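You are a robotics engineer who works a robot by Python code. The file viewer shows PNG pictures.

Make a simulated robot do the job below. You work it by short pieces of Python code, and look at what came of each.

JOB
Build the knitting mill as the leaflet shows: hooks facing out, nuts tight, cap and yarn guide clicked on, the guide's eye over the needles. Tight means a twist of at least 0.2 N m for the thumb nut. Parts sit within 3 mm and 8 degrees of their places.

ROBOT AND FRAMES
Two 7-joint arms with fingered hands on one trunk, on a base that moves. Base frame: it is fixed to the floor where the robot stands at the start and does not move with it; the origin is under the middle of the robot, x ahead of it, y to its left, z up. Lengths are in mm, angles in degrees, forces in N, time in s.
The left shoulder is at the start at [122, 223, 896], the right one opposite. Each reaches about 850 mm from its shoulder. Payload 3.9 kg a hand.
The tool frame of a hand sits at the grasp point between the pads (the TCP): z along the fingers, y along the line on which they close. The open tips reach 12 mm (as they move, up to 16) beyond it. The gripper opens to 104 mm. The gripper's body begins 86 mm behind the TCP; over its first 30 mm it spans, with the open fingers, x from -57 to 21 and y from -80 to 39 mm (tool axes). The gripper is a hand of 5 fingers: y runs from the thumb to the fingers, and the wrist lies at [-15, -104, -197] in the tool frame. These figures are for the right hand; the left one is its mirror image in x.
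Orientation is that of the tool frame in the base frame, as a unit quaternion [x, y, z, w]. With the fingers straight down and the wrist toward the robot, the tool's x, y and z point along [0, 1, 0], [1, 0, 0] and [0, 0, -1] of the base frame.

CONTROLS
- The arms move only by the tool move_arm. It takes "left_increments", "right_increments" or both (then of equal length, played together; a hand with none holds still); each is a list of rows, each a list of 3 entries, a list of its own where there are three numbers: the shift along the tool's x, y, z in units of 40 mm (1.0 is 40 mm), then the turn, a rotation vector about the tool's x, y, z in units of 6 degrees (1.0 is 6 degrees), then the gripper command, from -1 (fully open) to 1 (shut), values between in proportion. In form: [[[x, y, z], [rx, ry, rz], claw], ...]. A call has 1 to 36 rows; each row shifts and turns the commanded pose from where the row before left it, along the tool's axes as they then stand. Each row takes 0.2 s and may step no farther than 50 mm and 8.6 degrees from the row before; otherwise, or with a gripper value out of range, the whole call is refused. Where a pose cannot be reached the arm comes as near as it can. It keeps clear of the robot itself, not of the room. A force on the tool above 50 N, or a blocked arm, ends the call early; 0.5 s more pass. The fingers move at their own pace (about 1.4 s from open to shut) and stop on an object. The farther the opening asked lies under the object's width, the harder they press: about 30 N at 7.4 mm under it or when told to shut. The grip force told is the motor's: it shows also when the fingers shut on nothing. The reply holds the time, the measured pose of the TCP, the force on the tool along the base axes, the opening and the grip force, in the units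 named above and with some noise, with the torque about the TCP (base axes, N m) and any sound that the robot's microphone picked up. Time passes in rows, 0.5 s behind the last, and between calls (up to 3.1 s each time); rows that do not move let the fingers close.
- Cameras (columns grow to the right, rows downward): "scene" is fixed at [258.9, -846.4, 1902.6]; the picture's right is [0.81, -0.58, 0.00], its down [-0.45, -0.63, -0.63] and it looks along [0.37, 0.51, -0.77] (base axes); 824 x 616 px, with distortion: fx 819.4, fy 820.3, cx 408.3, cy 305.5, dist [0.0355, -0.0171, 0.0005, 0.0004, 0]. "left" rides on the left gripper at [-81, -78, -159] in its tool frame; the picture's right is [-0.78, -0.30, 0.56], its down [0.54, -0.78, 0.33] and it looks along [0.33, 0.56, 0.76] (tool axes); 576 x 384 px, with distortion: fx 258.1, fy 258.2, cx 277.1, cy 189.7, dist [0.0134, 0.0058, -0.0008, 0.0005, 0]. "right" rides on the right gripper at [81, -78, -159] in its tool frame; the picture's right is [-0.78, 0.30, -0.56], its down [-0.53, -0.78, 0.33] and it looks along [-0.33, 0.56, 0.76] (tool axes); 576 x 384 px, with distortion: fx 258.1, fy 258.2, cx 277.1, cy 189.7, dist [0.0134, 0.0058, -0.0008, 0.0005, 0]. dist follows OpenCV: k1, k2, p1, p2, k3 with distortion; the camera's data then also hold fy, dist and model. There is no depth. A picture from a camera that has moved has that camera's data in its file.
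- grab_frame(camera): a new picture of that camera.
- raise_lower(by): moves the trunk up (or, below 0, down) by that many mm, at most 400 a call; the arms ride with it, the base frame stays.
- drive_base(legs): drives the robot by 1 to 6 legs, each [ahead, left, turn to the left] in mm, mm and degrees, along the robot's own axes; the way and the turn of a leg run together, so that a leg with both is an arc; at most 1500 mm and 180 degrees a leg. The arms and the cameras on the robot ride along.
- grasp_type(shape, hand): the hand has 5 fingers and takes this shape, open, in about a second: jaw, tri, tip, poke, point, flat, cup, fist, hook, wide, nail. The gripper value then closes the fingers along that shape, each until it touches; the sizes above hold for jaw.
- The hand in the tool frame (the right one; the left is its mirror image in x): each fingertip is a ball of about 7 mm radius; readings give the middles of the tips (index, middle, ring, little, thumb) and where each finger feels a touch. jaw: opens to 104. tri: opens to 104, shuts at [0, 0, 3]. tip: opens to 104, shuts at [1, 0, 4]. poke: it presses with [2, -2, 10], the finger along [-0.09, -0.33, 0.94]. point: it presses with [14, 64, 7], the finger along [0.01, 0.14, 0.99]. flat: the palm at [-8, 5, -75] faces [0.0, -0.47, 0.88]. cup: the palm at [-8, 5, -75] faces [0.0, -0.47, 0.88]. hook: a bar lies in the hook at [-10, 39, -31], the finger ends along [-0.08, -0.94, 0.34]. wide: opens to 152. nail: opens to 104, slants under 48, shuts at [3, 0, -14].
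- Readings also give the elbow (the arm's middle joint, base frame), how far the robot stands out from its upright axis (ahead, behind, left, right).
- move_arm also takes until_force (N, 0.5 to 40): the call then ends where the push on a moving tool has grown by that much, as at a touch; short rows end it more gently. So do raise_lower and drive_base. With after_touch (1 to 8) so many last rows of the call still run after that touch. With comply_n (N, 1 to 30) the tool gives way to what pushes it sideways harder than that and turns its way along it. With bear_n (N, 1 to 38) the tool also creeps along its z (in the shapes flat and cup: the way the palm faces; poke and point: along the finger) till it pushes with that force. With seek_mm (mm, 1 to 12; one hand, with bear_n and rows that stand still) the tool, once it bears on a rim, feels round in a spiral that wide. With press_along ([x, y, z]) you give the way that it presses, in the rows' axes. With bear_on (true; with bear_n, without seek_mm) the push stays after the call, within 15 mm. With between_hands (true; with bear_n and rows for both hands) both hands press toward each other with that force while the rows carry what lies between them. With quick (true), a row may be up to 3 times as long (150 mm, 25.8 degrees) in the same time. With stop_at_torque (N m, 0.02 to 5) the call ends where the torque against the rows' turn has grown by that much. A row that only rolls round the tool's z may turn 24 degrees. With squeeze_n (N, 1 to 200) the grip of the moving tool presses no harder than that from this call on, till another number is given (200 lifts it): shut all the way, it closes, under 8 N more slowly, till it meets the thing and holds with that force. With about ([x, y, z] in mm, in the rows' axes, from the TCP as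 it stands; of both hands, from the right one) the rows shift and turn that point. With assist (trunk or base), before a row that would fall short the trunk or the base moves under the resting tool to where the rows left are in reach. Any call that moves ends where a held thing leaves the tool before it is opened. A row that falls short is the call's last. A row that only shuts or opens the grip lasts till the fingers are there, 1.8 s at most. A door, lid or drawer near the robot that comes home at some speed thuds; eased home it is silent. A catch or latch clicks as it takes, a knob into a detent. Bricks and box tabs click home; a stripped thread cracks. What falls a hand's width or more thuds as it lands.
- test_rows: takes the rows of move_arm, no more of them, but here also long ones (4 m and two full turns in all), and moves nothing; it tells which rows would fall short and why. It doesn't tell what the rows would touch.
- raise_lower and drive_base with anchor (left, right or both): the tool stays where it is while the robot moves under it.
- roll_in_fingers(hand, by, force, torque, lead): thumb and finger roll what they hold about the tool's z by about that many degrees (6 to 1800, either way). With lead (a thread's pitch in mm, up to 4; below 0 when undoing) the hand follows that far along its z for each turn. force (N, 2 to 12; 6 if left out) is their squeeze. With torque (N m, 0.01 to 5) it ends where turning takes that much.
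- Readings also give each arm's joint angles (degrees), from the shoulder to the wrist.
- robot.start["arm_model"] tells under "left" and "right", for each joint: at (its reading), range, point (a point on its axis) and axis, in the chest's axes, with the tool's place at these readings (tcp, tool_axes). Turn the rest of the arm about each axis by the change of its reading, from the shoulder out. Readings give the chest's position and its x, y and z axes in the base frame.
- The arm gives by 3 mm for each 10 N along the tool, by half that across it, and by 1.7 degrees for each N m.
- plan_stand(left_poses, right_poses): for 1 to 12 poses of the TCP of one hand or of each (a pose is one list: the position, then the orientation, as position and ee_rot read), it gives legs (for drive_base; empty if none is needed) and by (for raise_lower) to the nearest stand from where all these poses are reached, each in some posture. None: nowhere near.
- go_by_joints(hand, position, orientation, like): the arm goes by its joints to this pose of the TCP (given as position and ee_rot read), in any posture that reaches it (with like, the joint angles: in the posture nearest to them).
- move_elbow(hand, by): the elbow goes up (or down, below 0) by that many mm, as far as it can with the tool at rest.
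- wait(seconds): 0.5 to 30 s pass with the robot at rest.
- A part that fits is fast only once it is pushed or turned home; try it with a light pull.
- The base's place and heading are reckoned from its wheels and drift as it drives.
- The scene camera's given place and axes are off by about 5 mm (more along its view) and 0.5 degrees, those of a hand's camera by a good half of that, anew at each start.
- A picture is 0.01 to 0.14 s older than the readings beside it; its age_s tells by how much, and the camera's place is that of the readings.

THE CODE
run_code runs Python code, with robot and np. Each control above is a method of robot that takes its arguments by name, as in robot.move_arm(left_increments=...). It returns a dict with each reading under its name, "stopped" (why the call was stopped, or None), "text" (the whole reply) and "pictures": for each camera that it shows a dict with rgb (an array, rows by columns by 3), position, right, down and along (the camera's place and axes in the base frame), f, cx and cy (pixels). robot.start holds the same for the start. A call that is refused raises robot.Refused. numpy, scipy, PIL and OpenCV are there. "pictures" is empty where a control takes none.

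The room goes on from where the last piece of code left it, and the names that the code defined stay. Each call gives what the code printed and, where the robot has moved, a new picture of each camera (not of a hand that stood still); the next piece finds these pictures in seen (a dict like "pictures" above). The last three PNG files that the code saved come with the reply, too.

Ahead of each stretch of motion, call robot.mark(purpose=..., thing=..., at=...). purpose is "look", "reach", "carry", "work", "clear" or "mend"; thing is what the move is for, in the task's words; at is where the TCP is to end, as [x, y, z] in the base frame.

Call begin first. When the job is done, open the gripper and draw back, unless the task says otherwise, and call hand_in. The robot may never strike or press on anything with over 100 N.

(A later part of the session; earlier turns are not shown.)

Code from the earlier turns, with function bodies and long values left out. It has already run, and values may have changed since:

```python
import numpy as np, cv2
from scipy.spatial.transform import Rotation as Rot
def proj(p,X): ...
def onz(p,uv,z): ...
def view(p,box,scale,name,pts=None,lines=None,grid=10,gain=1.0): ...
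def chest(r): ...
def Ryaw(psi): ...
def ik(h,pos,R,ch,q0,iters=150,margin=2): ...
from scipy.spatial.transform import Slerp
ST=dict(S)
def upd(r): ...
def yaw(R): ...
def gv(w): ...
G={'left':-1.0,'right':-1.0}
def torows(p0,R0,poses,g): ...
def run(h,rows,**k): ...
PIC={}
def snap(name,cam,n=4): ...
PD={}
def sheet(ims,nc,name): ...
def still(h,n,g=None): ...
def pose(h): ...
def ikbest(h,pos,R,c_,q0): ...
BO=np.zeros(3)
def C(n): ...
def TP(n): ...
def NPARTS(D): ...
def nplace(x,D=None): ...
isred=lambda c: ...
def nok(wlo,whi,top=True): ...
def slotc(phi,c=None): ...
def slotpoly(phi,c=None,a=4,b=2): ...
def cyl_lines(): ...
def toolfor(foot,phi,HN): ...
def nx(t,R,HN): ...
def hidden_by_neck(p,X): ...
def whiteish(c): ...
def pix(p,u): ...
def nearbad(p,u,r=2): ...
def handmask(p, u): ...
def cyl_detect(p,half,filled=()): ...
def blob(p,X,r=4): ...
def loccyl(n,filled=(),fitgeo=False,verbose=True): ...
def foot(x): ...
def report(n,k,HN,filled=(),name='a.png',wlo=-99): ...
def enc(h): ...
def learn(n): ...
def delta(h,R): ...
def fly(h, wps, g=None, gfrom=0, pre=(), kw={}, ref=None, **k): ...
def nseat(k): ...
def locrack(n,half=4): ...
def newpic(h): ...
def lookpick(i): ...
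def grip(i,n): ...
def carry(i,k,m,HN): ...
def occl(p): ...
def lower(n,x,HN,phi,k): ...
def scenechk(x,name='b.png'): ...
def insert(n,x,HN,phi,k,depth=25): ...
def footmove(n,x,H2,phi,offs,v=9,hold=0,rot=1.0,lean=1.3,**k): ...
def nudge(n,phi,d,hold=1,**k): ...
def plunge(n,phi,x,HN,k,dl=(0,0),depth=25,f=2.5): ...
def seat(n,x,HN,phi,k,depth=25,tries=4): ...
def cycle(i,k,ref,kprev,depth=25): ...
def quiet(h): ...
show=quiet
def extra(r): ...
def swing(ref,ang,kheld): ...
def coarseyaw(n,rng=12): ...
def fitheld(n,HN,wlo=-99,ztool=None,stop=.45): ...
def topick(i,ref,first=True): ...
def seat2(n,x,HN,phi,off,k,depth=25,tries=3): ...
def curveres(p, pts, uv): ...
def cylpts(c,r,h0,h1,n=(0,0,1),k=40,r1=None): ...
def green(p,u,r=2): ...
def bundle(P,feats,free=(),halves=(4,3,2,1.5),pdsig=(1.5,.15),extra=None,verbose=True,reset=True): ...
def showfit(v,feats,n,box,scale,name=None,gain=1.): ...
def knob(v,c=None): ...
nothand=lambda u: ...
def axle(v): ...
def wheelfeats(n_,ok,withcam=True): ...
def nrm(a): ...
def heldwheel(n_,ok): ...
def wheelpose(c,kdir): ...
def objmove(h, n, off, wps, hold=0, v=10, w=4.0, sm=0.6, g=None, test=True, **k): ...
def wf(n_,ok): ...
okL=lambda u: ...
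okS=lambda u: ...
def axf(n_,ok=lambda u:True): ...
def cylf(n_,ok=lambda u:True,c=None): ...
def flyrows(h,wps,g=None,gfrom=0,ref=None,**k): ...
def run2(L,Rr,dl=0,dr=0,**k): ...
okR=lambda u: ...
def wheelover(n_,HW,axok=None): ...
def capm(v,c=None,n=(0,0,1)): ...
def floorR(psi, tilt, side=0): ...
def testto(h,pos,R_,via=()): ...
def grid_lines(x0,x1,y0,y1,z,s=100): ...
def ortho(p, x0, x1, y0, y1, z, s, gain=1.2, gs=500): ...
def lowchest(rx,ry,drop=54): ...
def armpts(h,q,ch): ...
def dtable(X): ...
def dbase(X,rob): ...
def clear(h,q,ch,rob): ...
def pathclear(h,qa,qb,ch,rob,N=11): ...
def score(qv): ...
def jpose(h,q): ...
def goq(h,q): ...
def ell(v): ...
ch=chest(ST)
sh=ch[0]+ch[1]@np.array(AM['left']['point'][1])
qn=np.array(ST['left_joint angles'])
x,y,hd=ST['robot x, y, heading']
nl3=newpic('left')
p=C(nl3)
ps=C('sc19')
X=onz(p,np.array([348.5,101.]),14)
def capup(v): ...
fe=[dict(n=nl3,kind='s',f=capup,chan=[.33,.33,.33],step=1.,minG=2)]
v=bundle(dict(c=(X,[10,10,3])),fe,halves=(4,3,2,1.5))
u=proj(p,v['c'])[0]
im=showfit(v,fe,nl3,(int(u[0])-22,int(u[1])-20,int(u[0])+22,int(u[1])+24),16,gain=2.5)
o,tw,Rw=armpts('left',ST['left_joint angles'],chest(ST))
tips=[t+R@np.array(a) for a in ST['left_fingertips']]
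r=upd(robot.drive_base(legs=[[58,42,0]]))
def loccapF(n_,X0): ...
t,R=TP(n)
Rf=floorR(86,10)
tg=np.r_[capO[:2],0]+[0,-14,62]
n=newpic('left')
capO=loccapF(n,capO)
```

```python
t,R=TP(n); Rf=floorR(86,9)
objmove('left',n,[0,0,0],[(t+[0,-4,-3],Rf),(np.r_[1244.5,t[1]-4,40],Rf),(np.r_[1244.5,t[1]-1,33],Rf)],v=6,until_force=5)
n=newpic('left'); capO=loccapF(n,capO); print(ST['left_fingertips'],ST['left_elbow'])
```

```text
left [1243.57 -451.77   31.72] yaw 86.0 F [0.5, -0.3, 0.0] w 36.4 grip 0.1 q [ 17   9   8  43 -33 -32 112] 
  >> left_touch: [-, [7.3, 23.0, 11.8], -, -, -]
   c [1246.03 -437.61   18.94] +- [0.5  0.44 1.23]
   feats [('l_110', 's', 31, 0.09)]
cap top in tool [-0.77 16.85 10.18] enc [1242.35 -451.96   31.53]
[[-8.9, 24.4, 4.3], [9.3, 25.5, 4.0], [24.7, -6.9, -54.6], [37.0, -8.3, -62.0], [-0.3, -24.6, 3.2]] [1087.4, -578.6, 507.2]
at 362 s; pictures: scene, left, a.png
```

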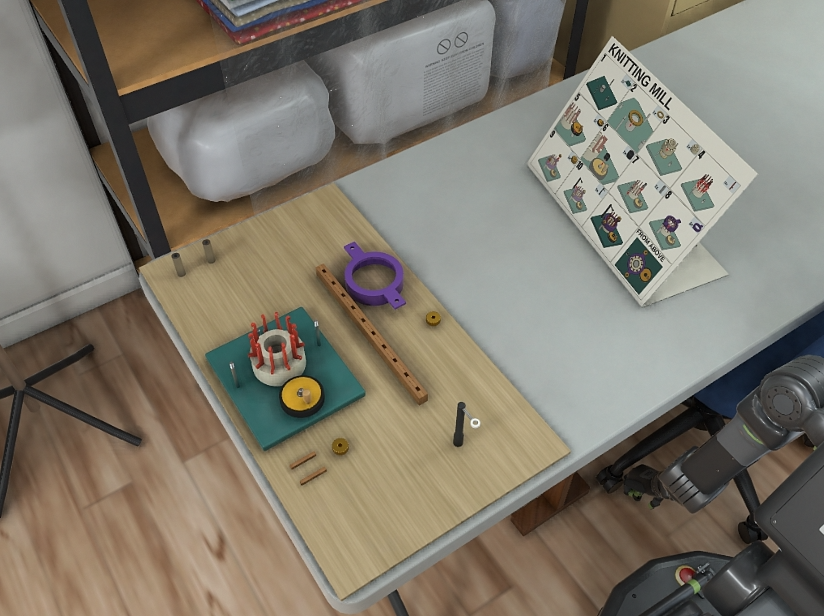

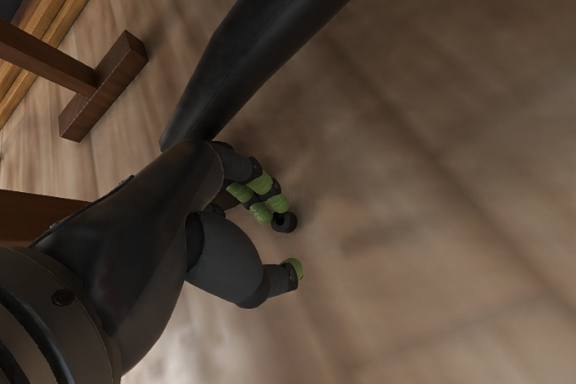

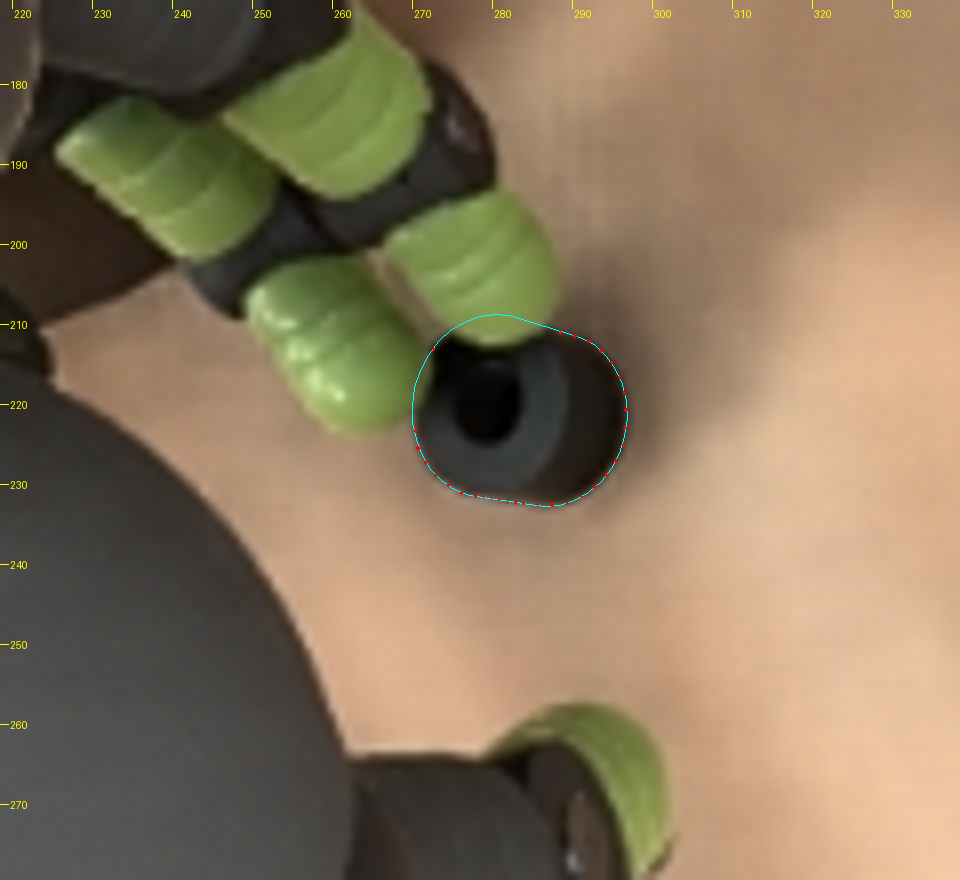

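```python
t,R=TP(n); ey=np.r_[(R@[0,1,0])[:2],0]; ey/=np.linalg.norm(ey)
ps=[(t+2.5*ey+[0,0,2],R),(t+6*ey+[0,0,2],R),(t+9.5*ey+[0,0,.5],R),(t+9.5*ey+[0,0,-3],R),(t+9.5*ey+[0,0,-7],R),(t+9.5*ey+[0,0,-10],R),(t+9.5*ey+[0,0,-13],R),(t+9.5*ey+[0,0,-15],R)]
run('left',torows(t,R,ps,G['left']),until_force=2.5)
n=newpic('left'); capO=loccapF(n,capO); print(ST['left_fingertips'],ST['left_elbow'])
```

```text
left [1244.75 -445.98   32.05] yaw 85.9 F [0.3, -1.8, -0.9] w 36.7 grip 0.1 q [ 17  10   8  43 -32 -32 111] stopped in row 4 (left hand): the force on the tool changed by as much as was asked; the commanded pose now lies on the row's line, as far along as the tool got
  >> left_touch: [-, [10.0, 50.0, -57.9], -, -, -]
   c [1246.94 -438.62   17.48] +- [0.36 0.33 0.87]
   feats [('l_111', 's', 44, 0.06)]
cap top in tool [-1.01 10.46 13.1 ] enc [1243.92 -445.64   32.08]
[[-8.9, 24.4, 4.3], [9.3, 25.5, 4.0], [24.7, -6.9, -54.6], [37.0, -8.3, -62.0], [0.2, -26.9, 3.4]] [1087.0, -578.5, 507.9]
at 364 s; pictures: scene, left, a.png
```

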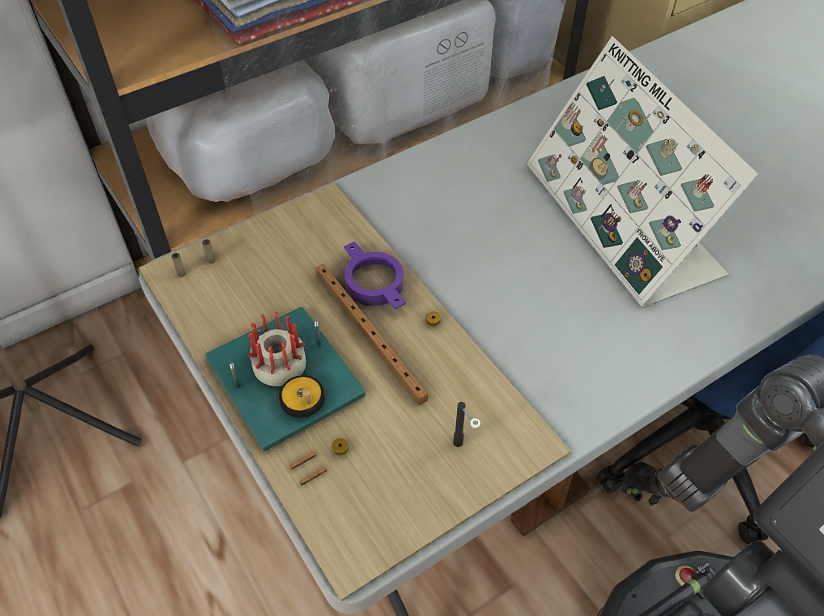

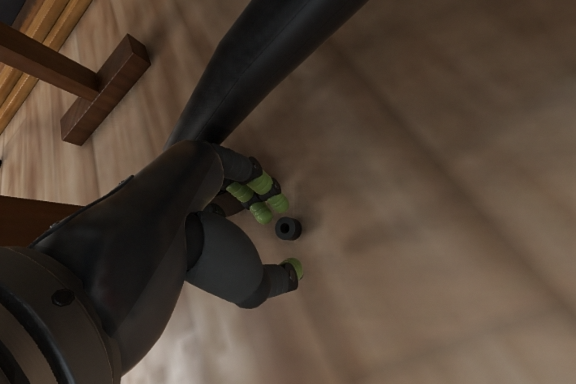

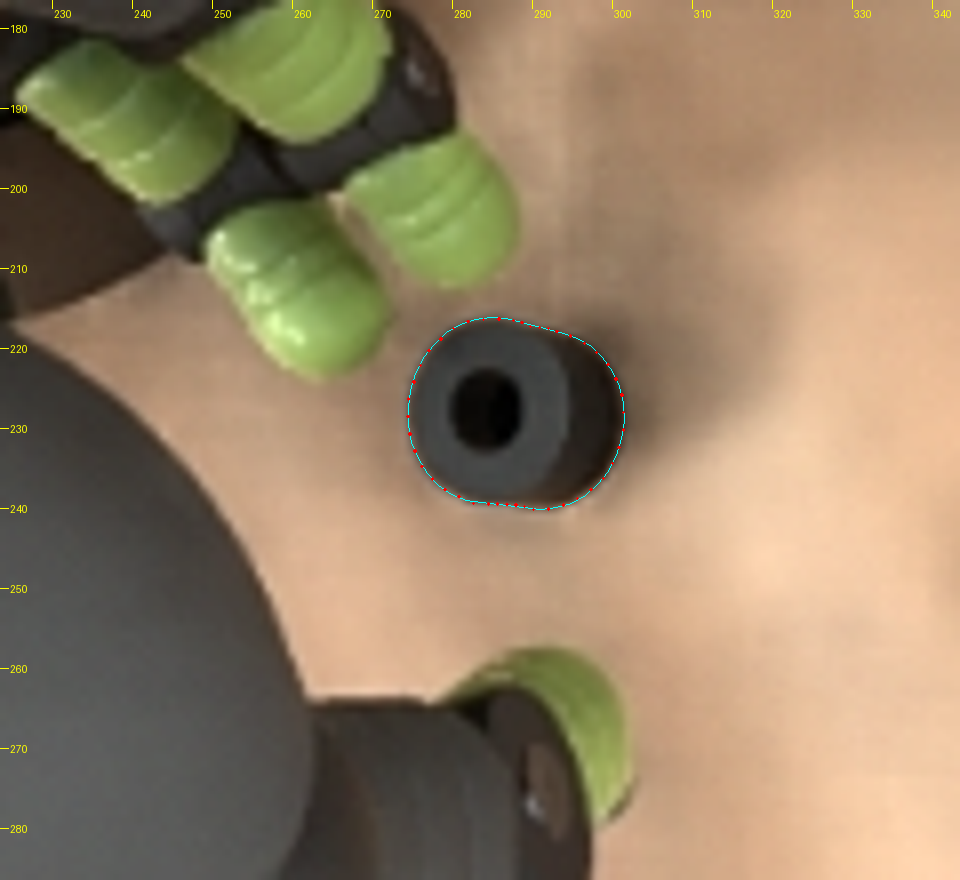

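```python
t,R=TP(n)
ps=[(t+a*ey+[.3,0,-b],R) for a,b in((0,3),(.8,6),(1.5,9),(2,11.5),(2,14),(2,16))]
run('left',torows(t,R,ps,G['left']),until_force=3)
n=newpic('left'); capO=loccapF(n,capO); print(ST['left_fingertips'],ST['left_elbow'])
```

```text
left [1245.18 -443.9    20.14] yaw 85.7 F [2.4, -1.4, 1.0] w 37.2 grip 0.0 q [ 21  10   8  35 -37 -28 116] stopped in row 6 (left hand): the force on the tool changed by as much as was asked; the commanded pose now lies on the row's line, as far along as the tool got
  >> left_touch: [-, [15.2, 47.4, -18.9], -, -, -]
   c [1246.31 -437.67   17.35] +- [0.46 0.36 1.04]
   feats [('l_112', 's', 33, 0.05)]
cap top in tool [-0.01  7.43  1.63] enc [1244.64 -443.65   19.77]
[[-8.9, 24.4, 4.3], [9.1, 24.5, 2.6], [24.7, -6.9, -54.6], [37.0, -8.3, -62.0], [0.2, -26.9, 3.4]] [1108.7, -577.4, 508.0]
at 365 s; pictures: scene, left, a.png
```

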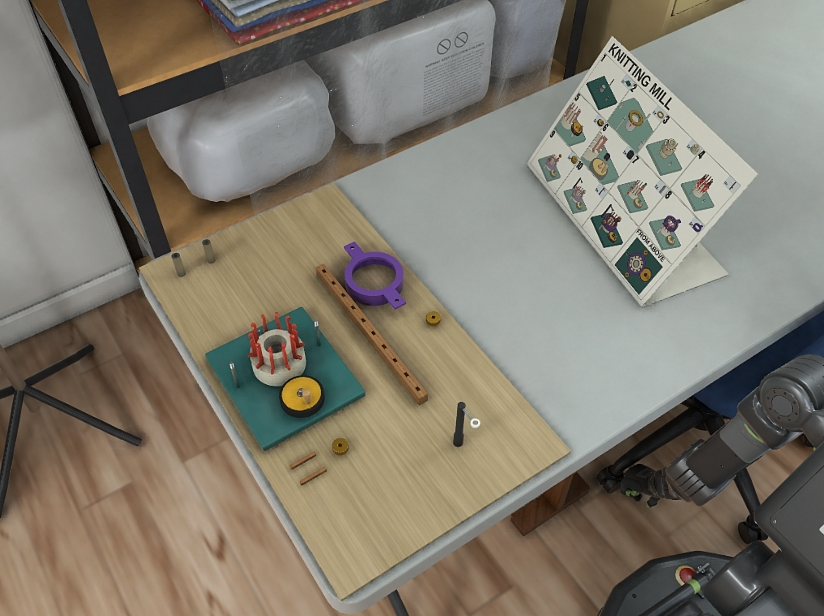

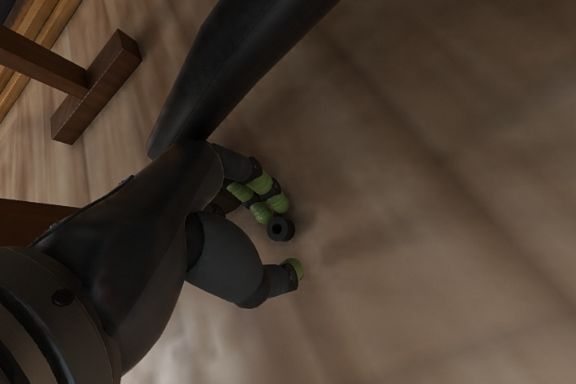

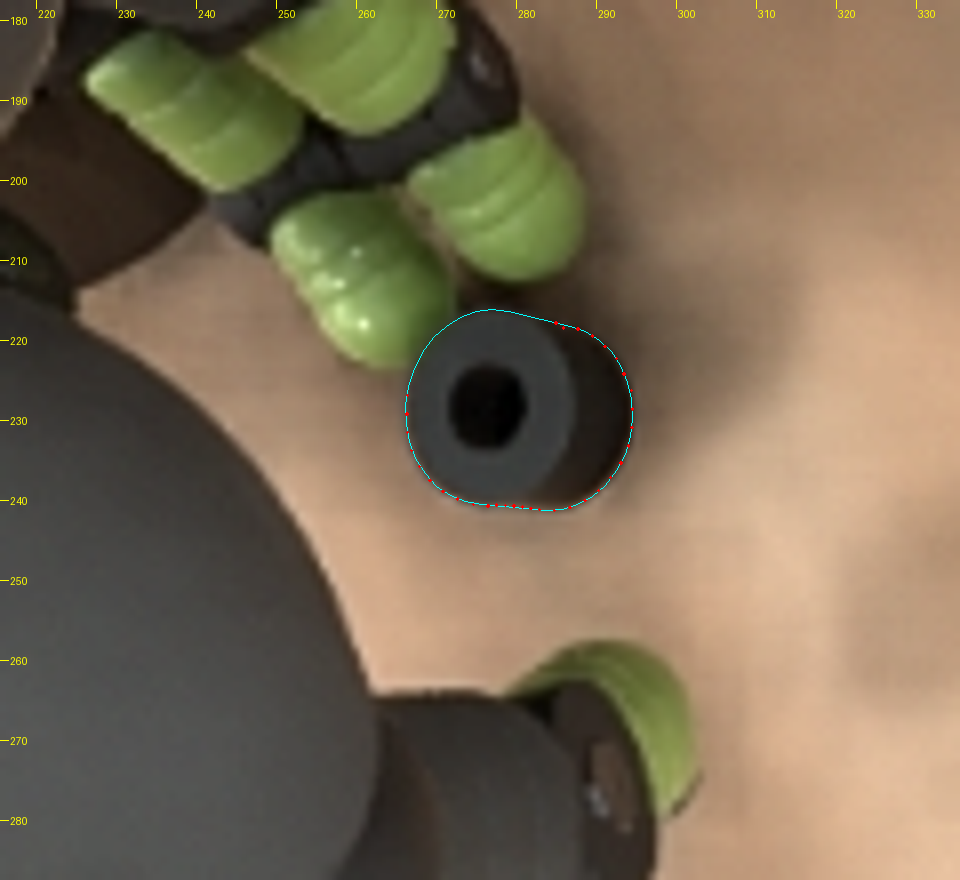

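```python
t,R=TP(n); ft=np.array([0,24.4,4.]); f0=t+R@ft; Rf=floorR(yaw(R),2.5); sl=Slerp([0,1],Rot.from_matrix([R,Rf]))
ps=[]
for a,b,s_ in((-2,.8,0),(-4.5,1.6,.12),(-7.5,1.9,.35),(-10.5,2,.6),(-13,2,.85),(-15,2,1)):
    Ri=sl(s_).as_matrix(); ps.append((f0+a*ey+[-a*.1,0,-b]-Ri@ft,Ri))
run('left',torows(t,R,ps,G['left']),until_force=6)
n=newpic('left'); capO=loccapF(n,TP(n)[0]+TP(n)[1]@[0,10,-1]); print(ST['left_fingertips'],ST['left_elbow'])
```

```text
left [1245.8  -459.78   16.65] yaw 86.1 F [0.1, 1.1, 0.0] w 36.5 grip 0.1 q [ 24   7   5  29 -57 -32 136] 
   c [1247.67 -450.03   18.51] +- [0.47 0.5  1.02]
   feats [('l_113', 's', 33, 0.08)]
cap top in tool [-0.54 10.54 -2.31] enc [1244.95 -459.34   16.03]
[[-8.9, 24.4, 4.3], [8.8, 25.1, 4.0], [24.7, -6.9, -54.6], [37.0, -8.3, -62.0], [0.2, -26.9, 3.4]] [1122.6, -591.7, 501.7]
at 367 s; pictures: scene, left, a.png
```

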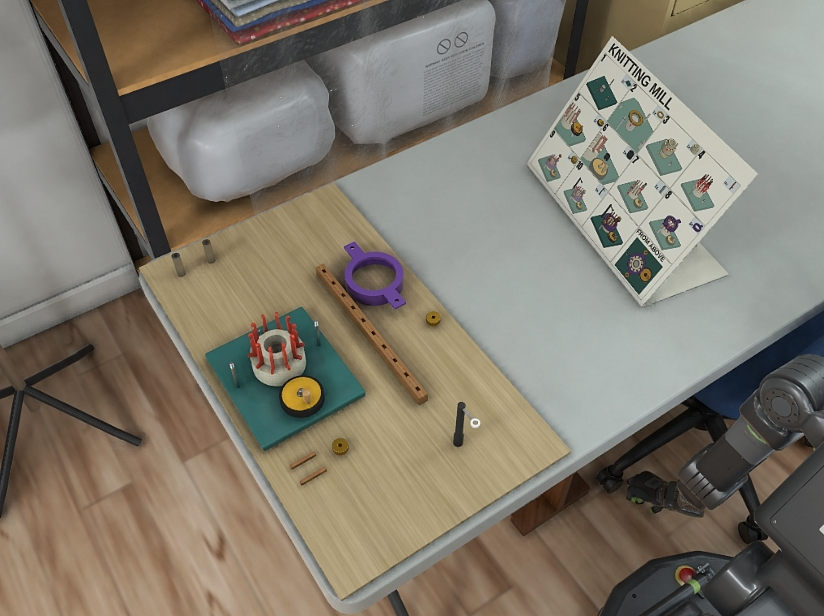

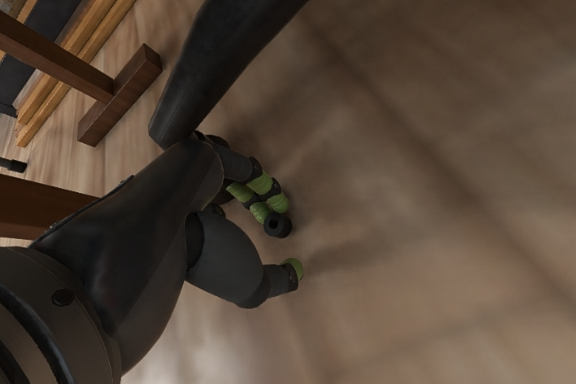

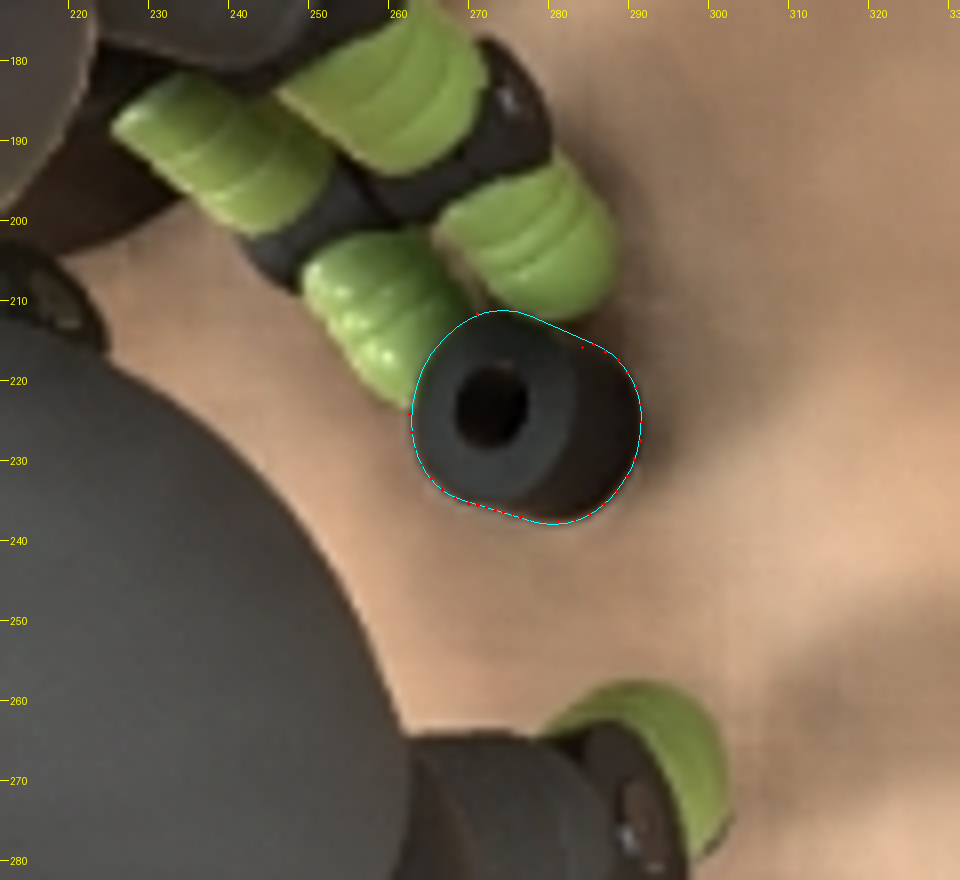

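```python
t,R=TP(n)
run('left',torows(t,R,[(t+[0,0,-.8],R)],G['left'])+still('left',1,1.0),squeeze_n=5)
n=newpic('left'); print(ST['left_fingertips']); capO=loccapF(n,TP(n)[0]+TP(n)[1]@[0,0,-2])
```

```text
left [1243.85 -459.83   15.81] yaw 86.1 F [0.1, -0.1, 1.1] w 12.4 grip 4.8 q [ 24   7   5  29 -57 -32 136] 
  >> left_touch: [[-5.0, 8.4, 3.5], [5.8, 6.0, 4.0], -, -, [-0.6, -10.5, 3.8]]
[[-9.5, 11.9, 3.9], [9.2, 10.6, 4.2], [25.5, -6.5, -60.4], [36.6, -8.4, -66.2], [-0.5, -14.7, 2.9]]
   c [1245.68 -461.01   16.38] +- [0.49 0.48 1.09]
   feats [('l_114', 's', 22, 0.15)]
cap top in tool [-1.26 -0.31 -0.56] enc [1244.07 -459.46   15.51]
at 369 s; pictures: scene, left, a.png
```

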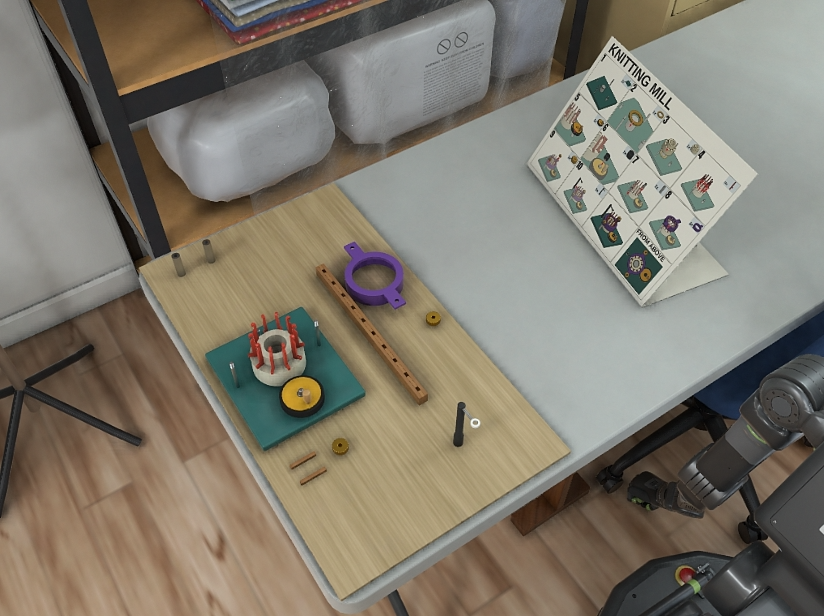

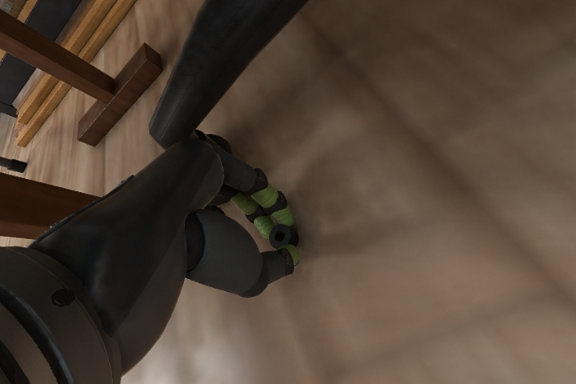

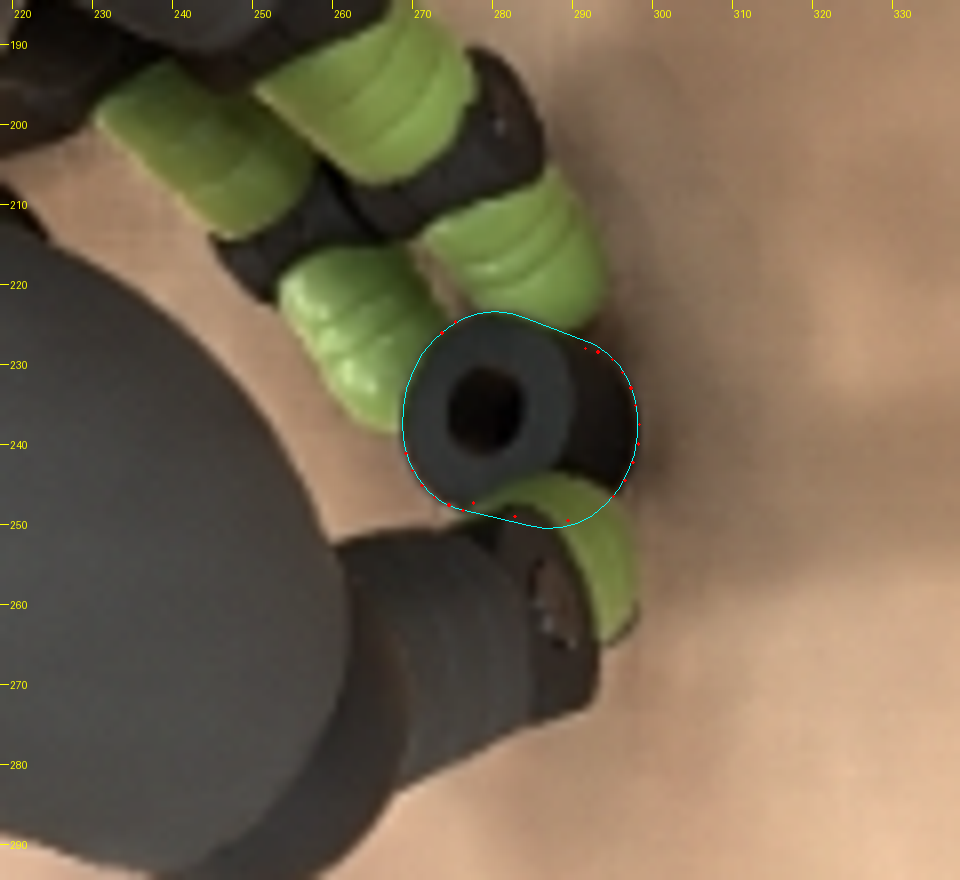

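```python
t,R=TP(n)
robot.mark(purpose='carry',thing='cap',at=[540,-168,812])
objmove('left',n,[0,0,0],[(t+[0,-3,8],R,5),(t+[-8,-20,35],floorR(86,6),12),([1195,-495,125],floorR(84,14))],v=20,until_force=8)
print(ST['left_fingertips'],ST['left_elbow'],ST['stands out'])
n=newpic('left'); view(C(n),(220,180,340,290),8,'a.png',gain=2.)
```

```text
left [1195.41 -492.38  125.95] yaw 83.8 F [-1.0, -0.9, 0.6] w 11.0 grip 4.7 q [ -7  15  -1  84 -15 -49 106] 
  >> left_touch: [[-4.9, 6.8, 4.3], [5.5, 5.9, 3.3], -, -, [-0.4, -10.2, 3.1]]
[[-9.0, 11.1, 3.7], [9.2, 10.6, 4.2], [25.4, -5.1, -64.5], [36.7, -6.1, -69.2], [-0.5, -14.7, 2.9]] [968.4, -543.1, 563.8] [650.0, 466.0, 434.0, 486.0]
at 375 s; pictures: scene, left, a.png
```

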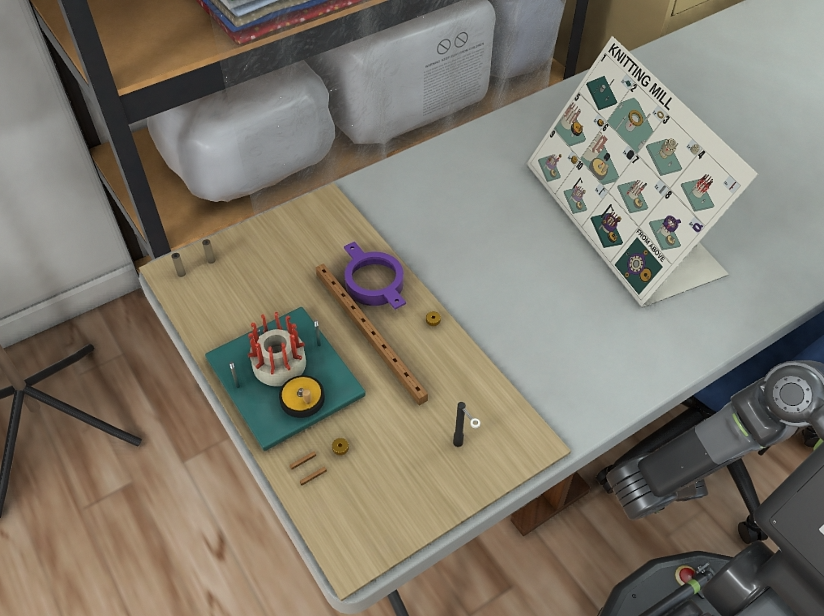

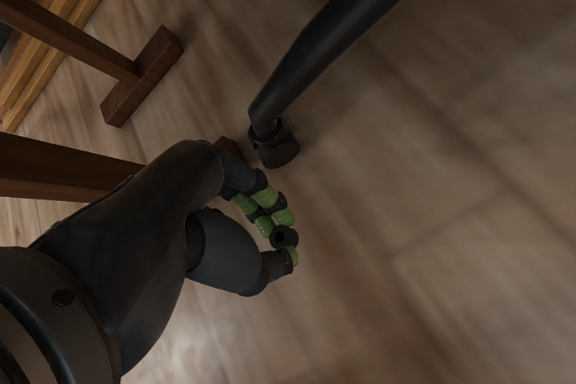

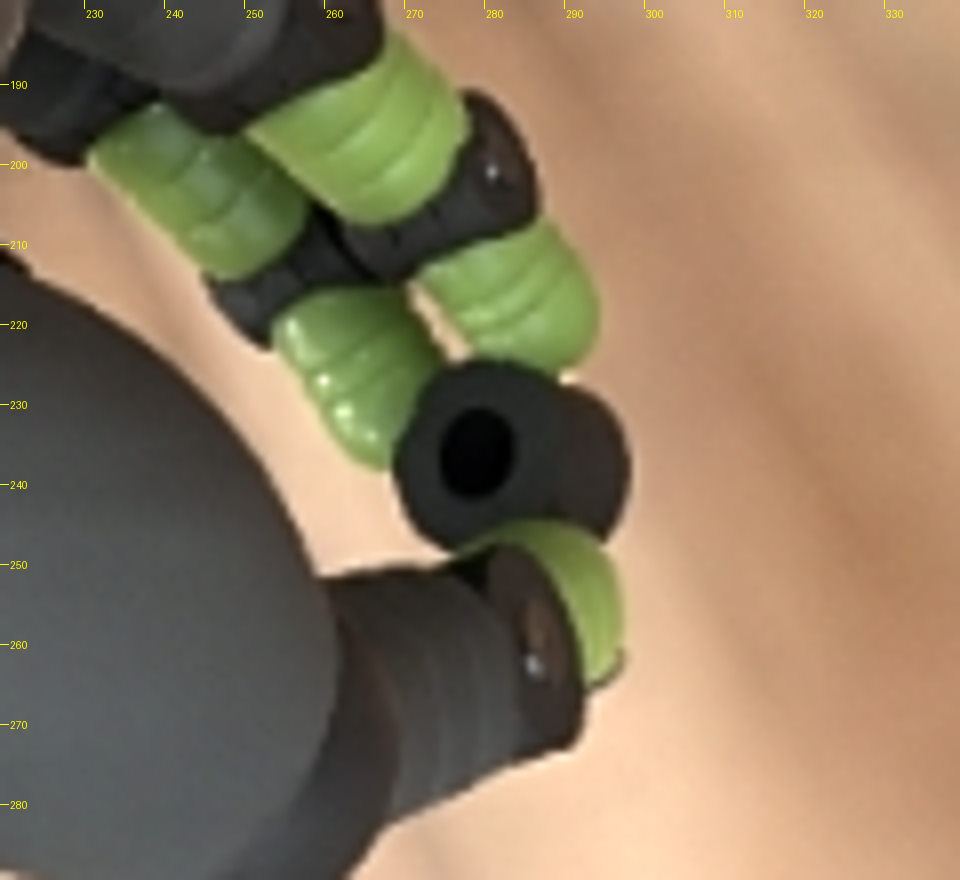

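```python
def driveto(X,Y,H=0.):
    x,y,hd=ST['robot x, y, heading']; dth=np.radians(H-hd); a=np.radians(hd)+dth/2; d=np.array([X-x,Y-y]); k=1 if abs(dth)<1e-4 else (dth/2)/np.sin(dth/2)
    leg=[float(k*(d[0]*np.cos(a)+d[1]*np.sin(a))),float(k*(-d[0]*np.sin(a)+d[1]*np.cos(a))),float(H-hd)]
    r=upd(robot.drive_base(legs=[leg])); extra(r); print('leg',np.round(leg,1),'->',ST['robot x, y, heading'],r['stopped'],ST['left_gripper_width'],ST.get('left_touch')); return r
r=driveto(540,-866,0)
x,y,hd=ST['robot x, y, heading']
if r['stopped'] is None and abs(y+866)<18 and abs(hd)<2:
    r=driveto(-110,-866,0)
n=newpic('left'); view(C(n),(220,180,340,290),6,'a.png',gain=2.); print(ST['left_fingertips'])
```

```text
>> left_touch: [[-5.2, 6.9, 4.1], [6.1, 6.1, 5.0], -, -, [-0.9, -10.0, 2.5]]
leg [-437.5  -20.2    2.3] -> [544.7, -863.4, -0.2] None 10.9 [[-5.2, 6.9, 4.1], [6.1, 6.1, 5.0], None, None, [-0.9, -10.0, 2.5]]
  >> left_touch: [[-4.9, 7.9, 4.5], [5.6, 6.0, 4.1], -, -, [-1.6, -10.2, 2.5]]
leg [-654.7   -3.7    0.2] -> [-88.9, -862.4, -1.1] None 11.6 [[-4.9, 7.9, 4.5], [5.6, 6.0, 4.1], None, None, [-1.6, -10.2, 2.5]]
[[-8.9, 11.8, 3.6], [9.2, 10.6, 4.2], [25.4, -5.1, -64.5], [36.7, -6.1, -69.2], [0.3, -15.1, 2.3]]
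at 382 s; pictures: scene, right, left, a.png
```

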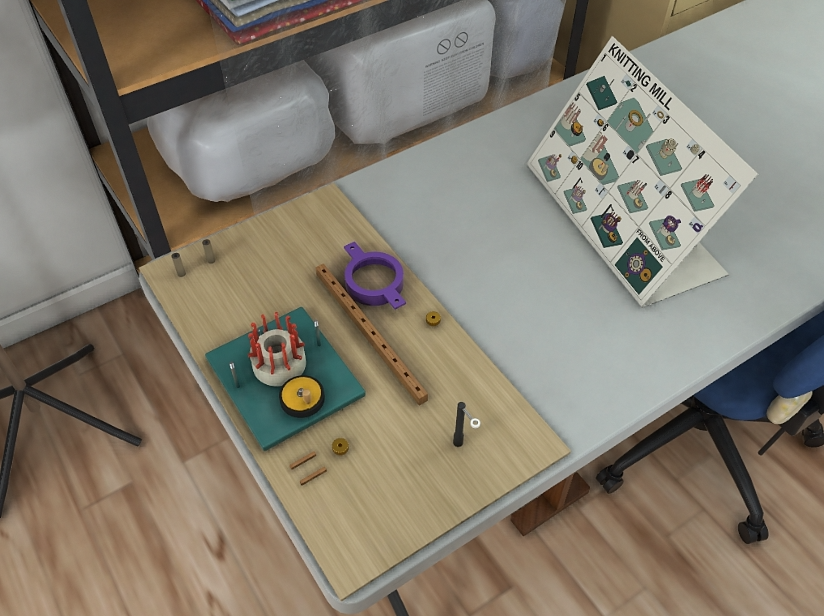

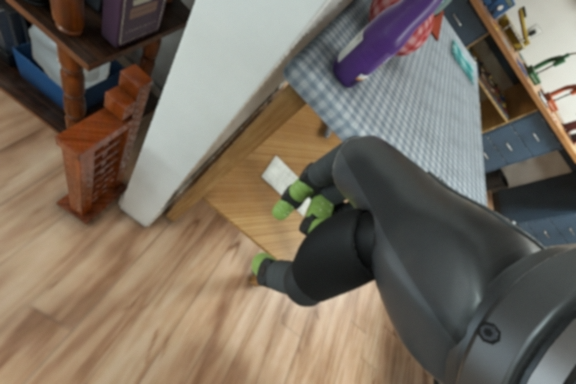

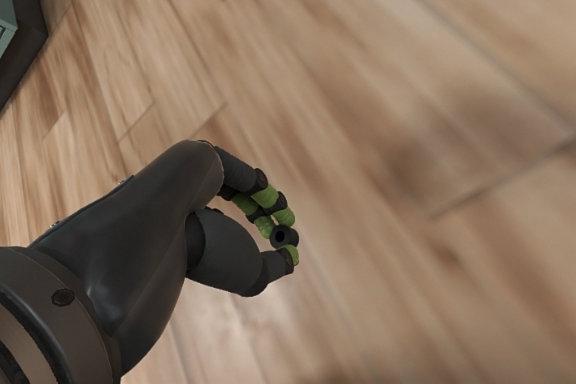

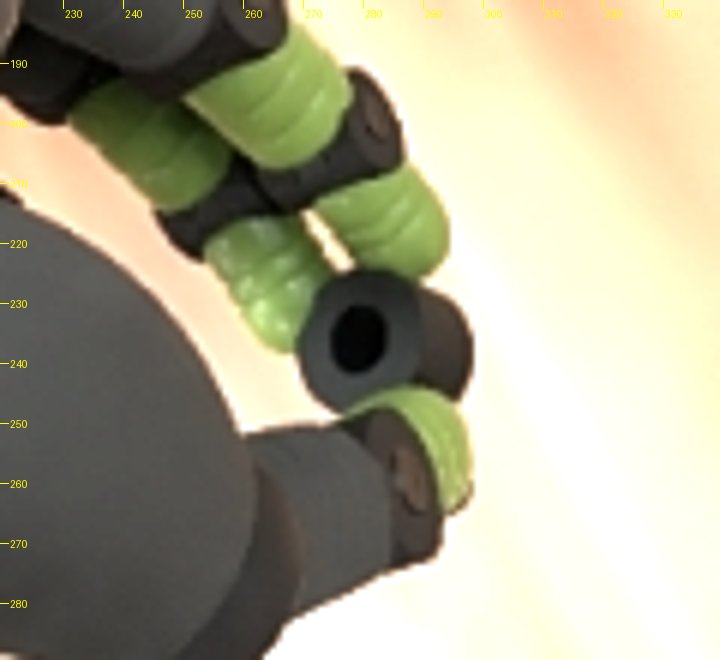

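```python
robot.mark(purpose='mend',thing='cap',at=[570,-370,777])
r=upd(robot.raise_lower(by=54)); show('left'); extra(r); print(ST['trunk travel left (down, up)'],ST['chest position'])
ch=chest(ST); rob=np.array(ST['robot x, y, heading'][:2]); q0=np.array(ST['left_joint angles']); qT=np.array([135,65,-64,119,90,-104,52.]); qV=np.array([65,62,-76,138,1,-69,52.])
print(pathclear('left',q0,qV,ch,rob)[:2],pathclear('left',qV,qT,ch,rob)[:2])
def leanR(psi,a): # left hand: a>0 lowers the index side
    return Ryaw(psi)@Rot.from_euler('y',-a,degrees=True).as_matrix()
print(leanR(0,75)@[0,0,1],leanR(0,75)@[-1,0,0])
for a,z in((75,777),(40,790),(0,800),(-25,771)):
    q,mg,el=ikbest('left',np.array([570,-370,z]),leanR(0,a),ch,qT); o=clear('left',q,ch,rob); print(a,q.round(),round(mg),el.round(),o[0])
```

```text
left [ 119.95 -493.32  177.85] yaw 85.1 F [0.0, 0.1, 0.0] w 11.6 grip 5.3 q [ -3  -5  26  77 -20 -41  75] 
  >> left_touch: [[-4.8, 8.0, 4.2], [6.5, 6.2, 4.3], -, -, [-0.8, -8.5, 3.8]]
[-55.0, 337.0] [-2.1, -861.4, 917.6]
(np.float64(122.23756797591986), np.float64(178.1777619734863)) (np.float64(91.4091381523827), np.float64(86.2368640646994))
[ 0.   -0.97 -0.26] [ 0.   -0.26  0.97]
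75 [ 99.  49. -50.   4. 137. -96. -17.] -1 [ 235. -384.  845.] (np.float64(-14.899889886284882), 'curl')
40 [103.  66. -63.  48. 121. -73.  -8.] 42 [ 190. -348.  885.] (np.float64(17.701833715553335), 'tip')
0 [122.  70. -85.  75.  85. -67.   7.] 48 [ 172. -340.  925.] (np.float64(26.999953907296685), 'tip')
-25 [124.  68. -96.  89.  59. -69.  19.] 46 [ 179. -344.  928.] (np.float64(-1.7189580077049413), 'tip')
at 383 s; pictures: scene, right, left
```

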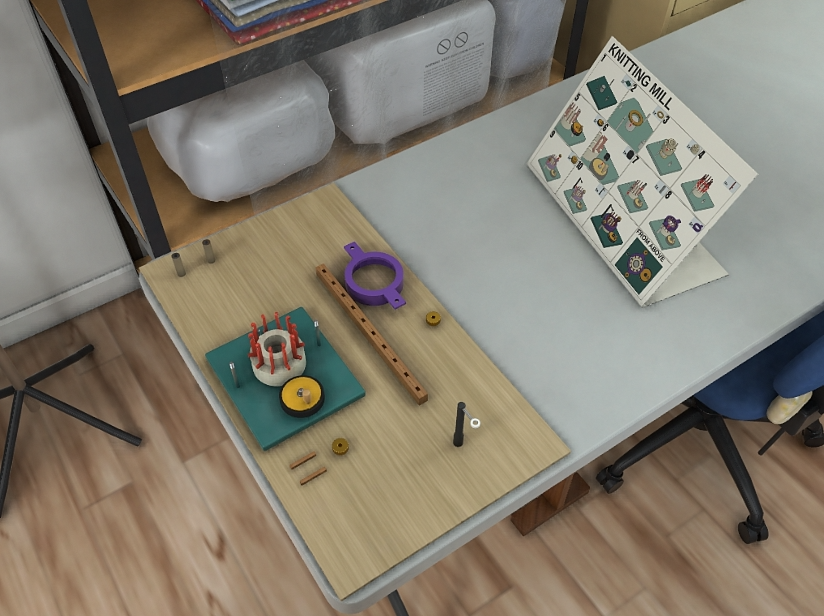

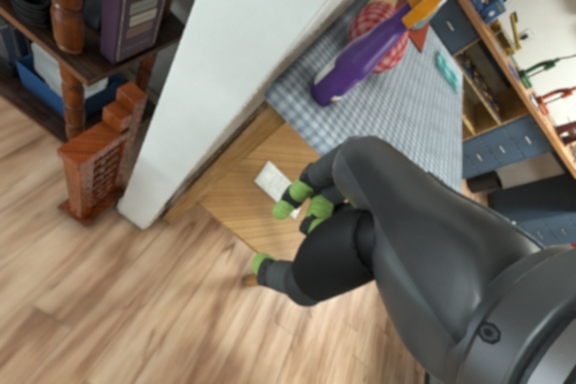

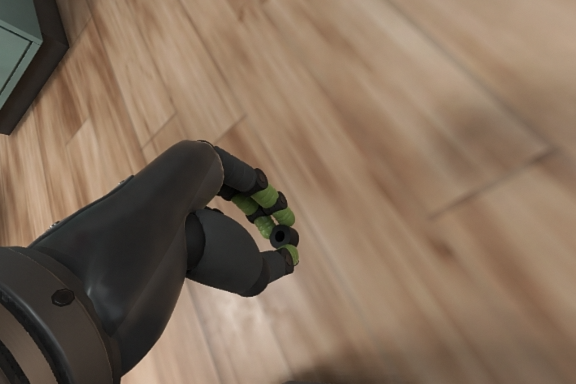

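```python
def leanR(psi,a): # left hand: a>0 lowers the index side
    return Ryaw(psi)@Rot.from_euler('y',a,degrees=True).as_matrix()
print(leanR(0,75)@[0,0,1],leanR(0,75)@[-1,0,0])
def armclear(q,ch):
    o,tw,Rw=armpts('left',q,ch); return [(round(min(dtable(X)-r_ for X,r_,nm in o if nm==k_)),k_) for k_ in('upper','fore','wrist','cam','hand')]
for dx,dy in((0,0),(90,150),(90,300)):
  ch2=(ch[0]+[dx,dy,0],ch[1]); print('robot at',rob+[dx,dy]); q=qT.copy()
  for a,z in((0,850),(40,810),(75,777),(40,790),(0,800),(-25,771)):
    q,mg,el=ikbest('left',np.array([570,-370,z]),leanR(0,a),ch2,q); print('  ',a,q.round(),round(mg),el.round(),armclear(q,ch2))
```

```text
[ 0.    0.97 -0.26] [ 0.   -0.26 -0.97]
robot at [ -88.9 -862.4]
   0 [127.  67. -83.  72.  85. -74.   6.] 41 [ 182. -346.  940.] [(236, 'upper'), (206, 'fore'), (225, 'wrist'), (221, 'cam'), (143, 'hand')]
   40 [ 132.   64. -103.   94.   48.  -77.   20.] 38 [ 193. -354.  949.] [(233, 'upper'), (160, 'fore'), (149, 'wrist'), (103, 'cam'), (92, 'hand')]
   75 [ 64.  42. -28.  99. -20. -88. -17.] 27 [ 217. -430.  725.] [(140, 'upper'), (22, 'fore'), (51, 'wrist'), (35, 'cam'), (17, 'hand')]
   40 [124.  65. -96.  94.  45. -77.  21.] 38 [ 194. -352.  931.] [(221, 'upper'), (141, 'fore'), (129, 'wrist'), (85, 'cam'), (72, 'hand')]
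   0 [121.  70. -83.  75.  85. -68.   7.] 47 [ 172. -340.  923.] [(234, 'upper'), (172, 'fore'), (175, 'wrist'), (171, 'cam'), (93, 'hand')]
   -25 [111.  70. -79.  60. 113. -64.  -5.] 51 [ 173. -339.  903.] [(223, 'upper'), (129, 'fore'), (121, 'wrist'), (161, 'cam'), (48, 'hand')]
robot at [   1.1 -712.4]
   0 [135.  73. -89. 111.  81. -80.  39.] 33 [ 238. -182.  947.] [(200, 'upper'), (197, 'fore'), (225, 'wrist'), (221, 'cam'), (143, 'hand')]
   40 [ 148.   55. -119.  121.   56.  -93.   49.] 22 [ 302. -233. 1011.] [(217, 'upper'), (165, 'fore'), (149, 'wrist'), (103, 'cam'), (92, 'hand')]
   75 [ 142.   32. -139.  120.   43. -109.   58.] 6 [ 386. -332. 1030.] [(204, 'upper'), (66, 'fore'), (50, 'wrist'), (35, 'cam'), (17, 'hand')]
   40 [ 146.   55. -120.  122.   54.  -92.   52.] 22 [ 306. -233. 1005.] [(210, 'upper'), (145, 'fore'), (129, 'wrist'), (85, 'cam'), (72, 'hand')]
   0 [ 137.   75. -100.  114.   77.  -72.   42.] 30 [ 226. -178.  941.] [(204, 'upper'), (174, 'fore'), (175, 'wrist'), (171, 'cam'), (93, 'hand')]
   -25 [123.  84. -94. 108.  97. -53.  32.] 36 [ 184. -165.  911.] [(218, 'upper'), (131, 'fore'), (121, 'wrist'), (161, 'cam'), (47, 'hand')]
robot at [   1.1 -562.4]
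   0 [141.  53. -96. 116.  79. -81.  65.] 28 [ 321.  -93. 1000.] [(200, 'upper'), (212, 'fore'), (225, 'wrist'), (221, 'cam'), (143, 'hand')]
   40 [ 151.   25. -121.  114.   72.  -94.   69.] 19 [ 374. -219. 1082.] [(234, 'upper'), (165, 'fore'), (149, 'wrist'), (103, 'cam'), (92, 'hand')]
   75 [ 144.    0. -137.  107.   70. -106.   68.] 9 [ 413. -354. 1062.] [(213, 'upper'), (66, 'fore'), (50, 'wrist'), (35, 'cam'), (17, 'hand')]
   40 [ 149.   24. -123.  115.   71.  -93.   72.] 21 [ 380. -222. 1075.] [(229, 'upper'), (145, 'fore'), (129, 'wrist'), (85, 'cam'), (72, 'hand')]
   0 [ 145.   53. -111.  119.   75.  -71.   71.] 25 [ 315.  -92. 1012.] [(213, 'upper'), (191, 'fore'), (175, 'wrist'), (171, 'cam'), (93, 'hand')]
   -25 [ 145.   66. -120.  120.   79.  -44.   71.] 24 [264. -49. 975.] [(204, 'upper'), (137, 'fore'), (121, 'wrist'), (161, 'cam'), (47, 'hand')]
at 383 s; pictures: none, as the robot has not moved
```

```python
qU,mg,el=ikbest('left',np.array([470,-560,930.]),leanR(0,25),ch,qT); print(qU.round(),mg,pathclear('left',qV,qU,ch,rob)[:2])
assert pathclear('left',qV,qU,ch,rob)[0]>55
goq('left',qV)
assert ST['left_gripper_width']>9
goq('left',qU); print(ST['left_fingertips'])
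nl=newpic('left'); snap('sc20','scene',6)
```

```text
[ 154.   54. -100.  111.   76.  -98.   42.] 16.3520627033607 (np.float64(90.69638877909804), np.float64(73.48165959978472))
left [ 409.01 -670.7   591.91] yaw -30.4 F [1.0, -0.2, 0.0] w 13.4 grip 4.0 q [ 62  62 -72 139   1 -70  50] 
  >> left_touch: [[-6.1, 8.1, 4.3], [5.1, 5.4, 4.1], -, -, [-0.7, -9.8, 1.7]]
None [156.4, -361.1, 769.8] [650.0, 456.0, 570.0, 476.0]
left [ 473.05 -561.28  929.24] yaw 0.1 F [-0.8, -0.4, 1.4] w 11.0 grip 4.9 q [ 151   54  -96  111   75 -101   41] 
  >> left_touch: [[-6.2, 8.5, 4.8], [4.8, 5.1, 4.8], -, -, [-1.2, -8.7, 3.0]]
None [207.5, -386.7, 1029.4] [650.0, 456.0, 546.0, 477.0]
[[-9.1, 10.9, 4.5], [9.7, 10.0, 3.7], [25.6, -5.1, -63.1], [37.2, -6.5, -69.2], [0.1, -15.1, 3.1]]
at 392 s; pictures: scene, left
```

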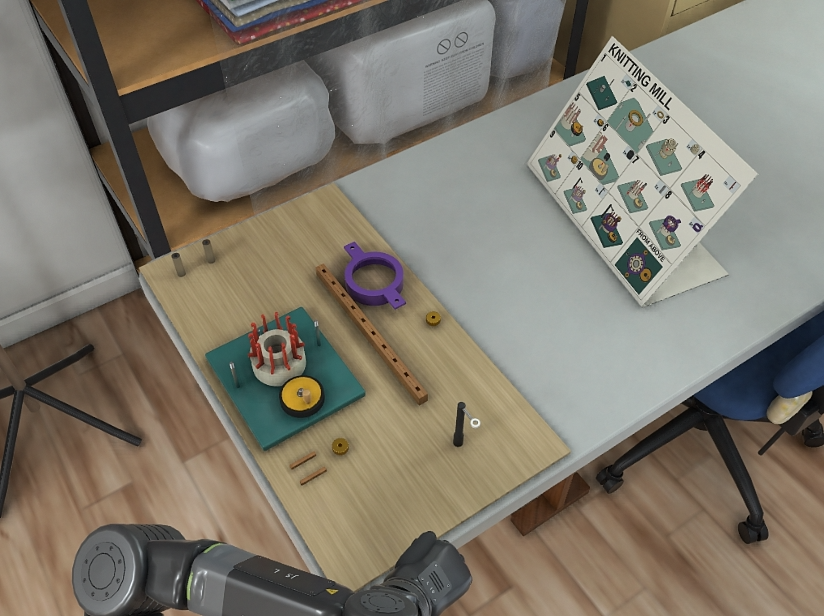

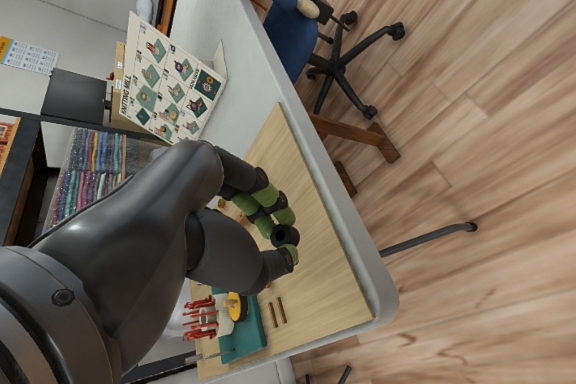

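```python
print(BO); BO0=np.array(BO,float).copy(); BO=np.array(BO,float)
for k_,p_ in PIC.items(): p_.setdefault('bo',BO0.copy())
def boff(p,bo=None):
    if p['cam']=='scene' or not p.get('drv',1): return p
    bo=p.get('bo',BO); Rz=Rot.from_euler('z',bo[2],degrees=True).as_matrix(); o=np.array([600,-100,0.]); q=dict(p)
    q['position']=Rz@(p['position']-o)+o+[bo[0],bo[1],0]
    for k in('right','down','along'): q[k]=Rz@p[k]
    return q
_snap0=snap
def snap(name,cam,n=4):
    p=_snap0(name,cam,n); p['bo']=BO.copy(); return p
def enc(h):
    t,R=pose(h); t=(t+np.array(ST[h+'_position']))/2; d=BO-BO0; Rz=Rot.from_euler('z',d[2],degrees=True).as_matrix(); o=np.array([600,-100,0.])
    return Rz@(t-o)+o+[d[0],d[1],0],Rz@R
p=C(nl); ps=C('sc18')
ims=[view(p,(360,305,390,335),12,None,gain=1.2),view(p,(266,88,296,118),12,None,gain=1.2),view(p,(252,332,282,362),12,None,gain=1.5),view(p,(260,290,296,332),9,None,gain=1.3),
     view(ps,(326,582,356,612),12,None),view(ps,(555,438,585,468),12,None),view(ps,(250,432,280,462),12,None,gain=1.3),view(ps,(286,448,330,490),8,None)]
sheet(ims,4,'a.png')
```

```text
[ 0.38 -1.21  0.03]
at 392 s; pictures: a.png
```

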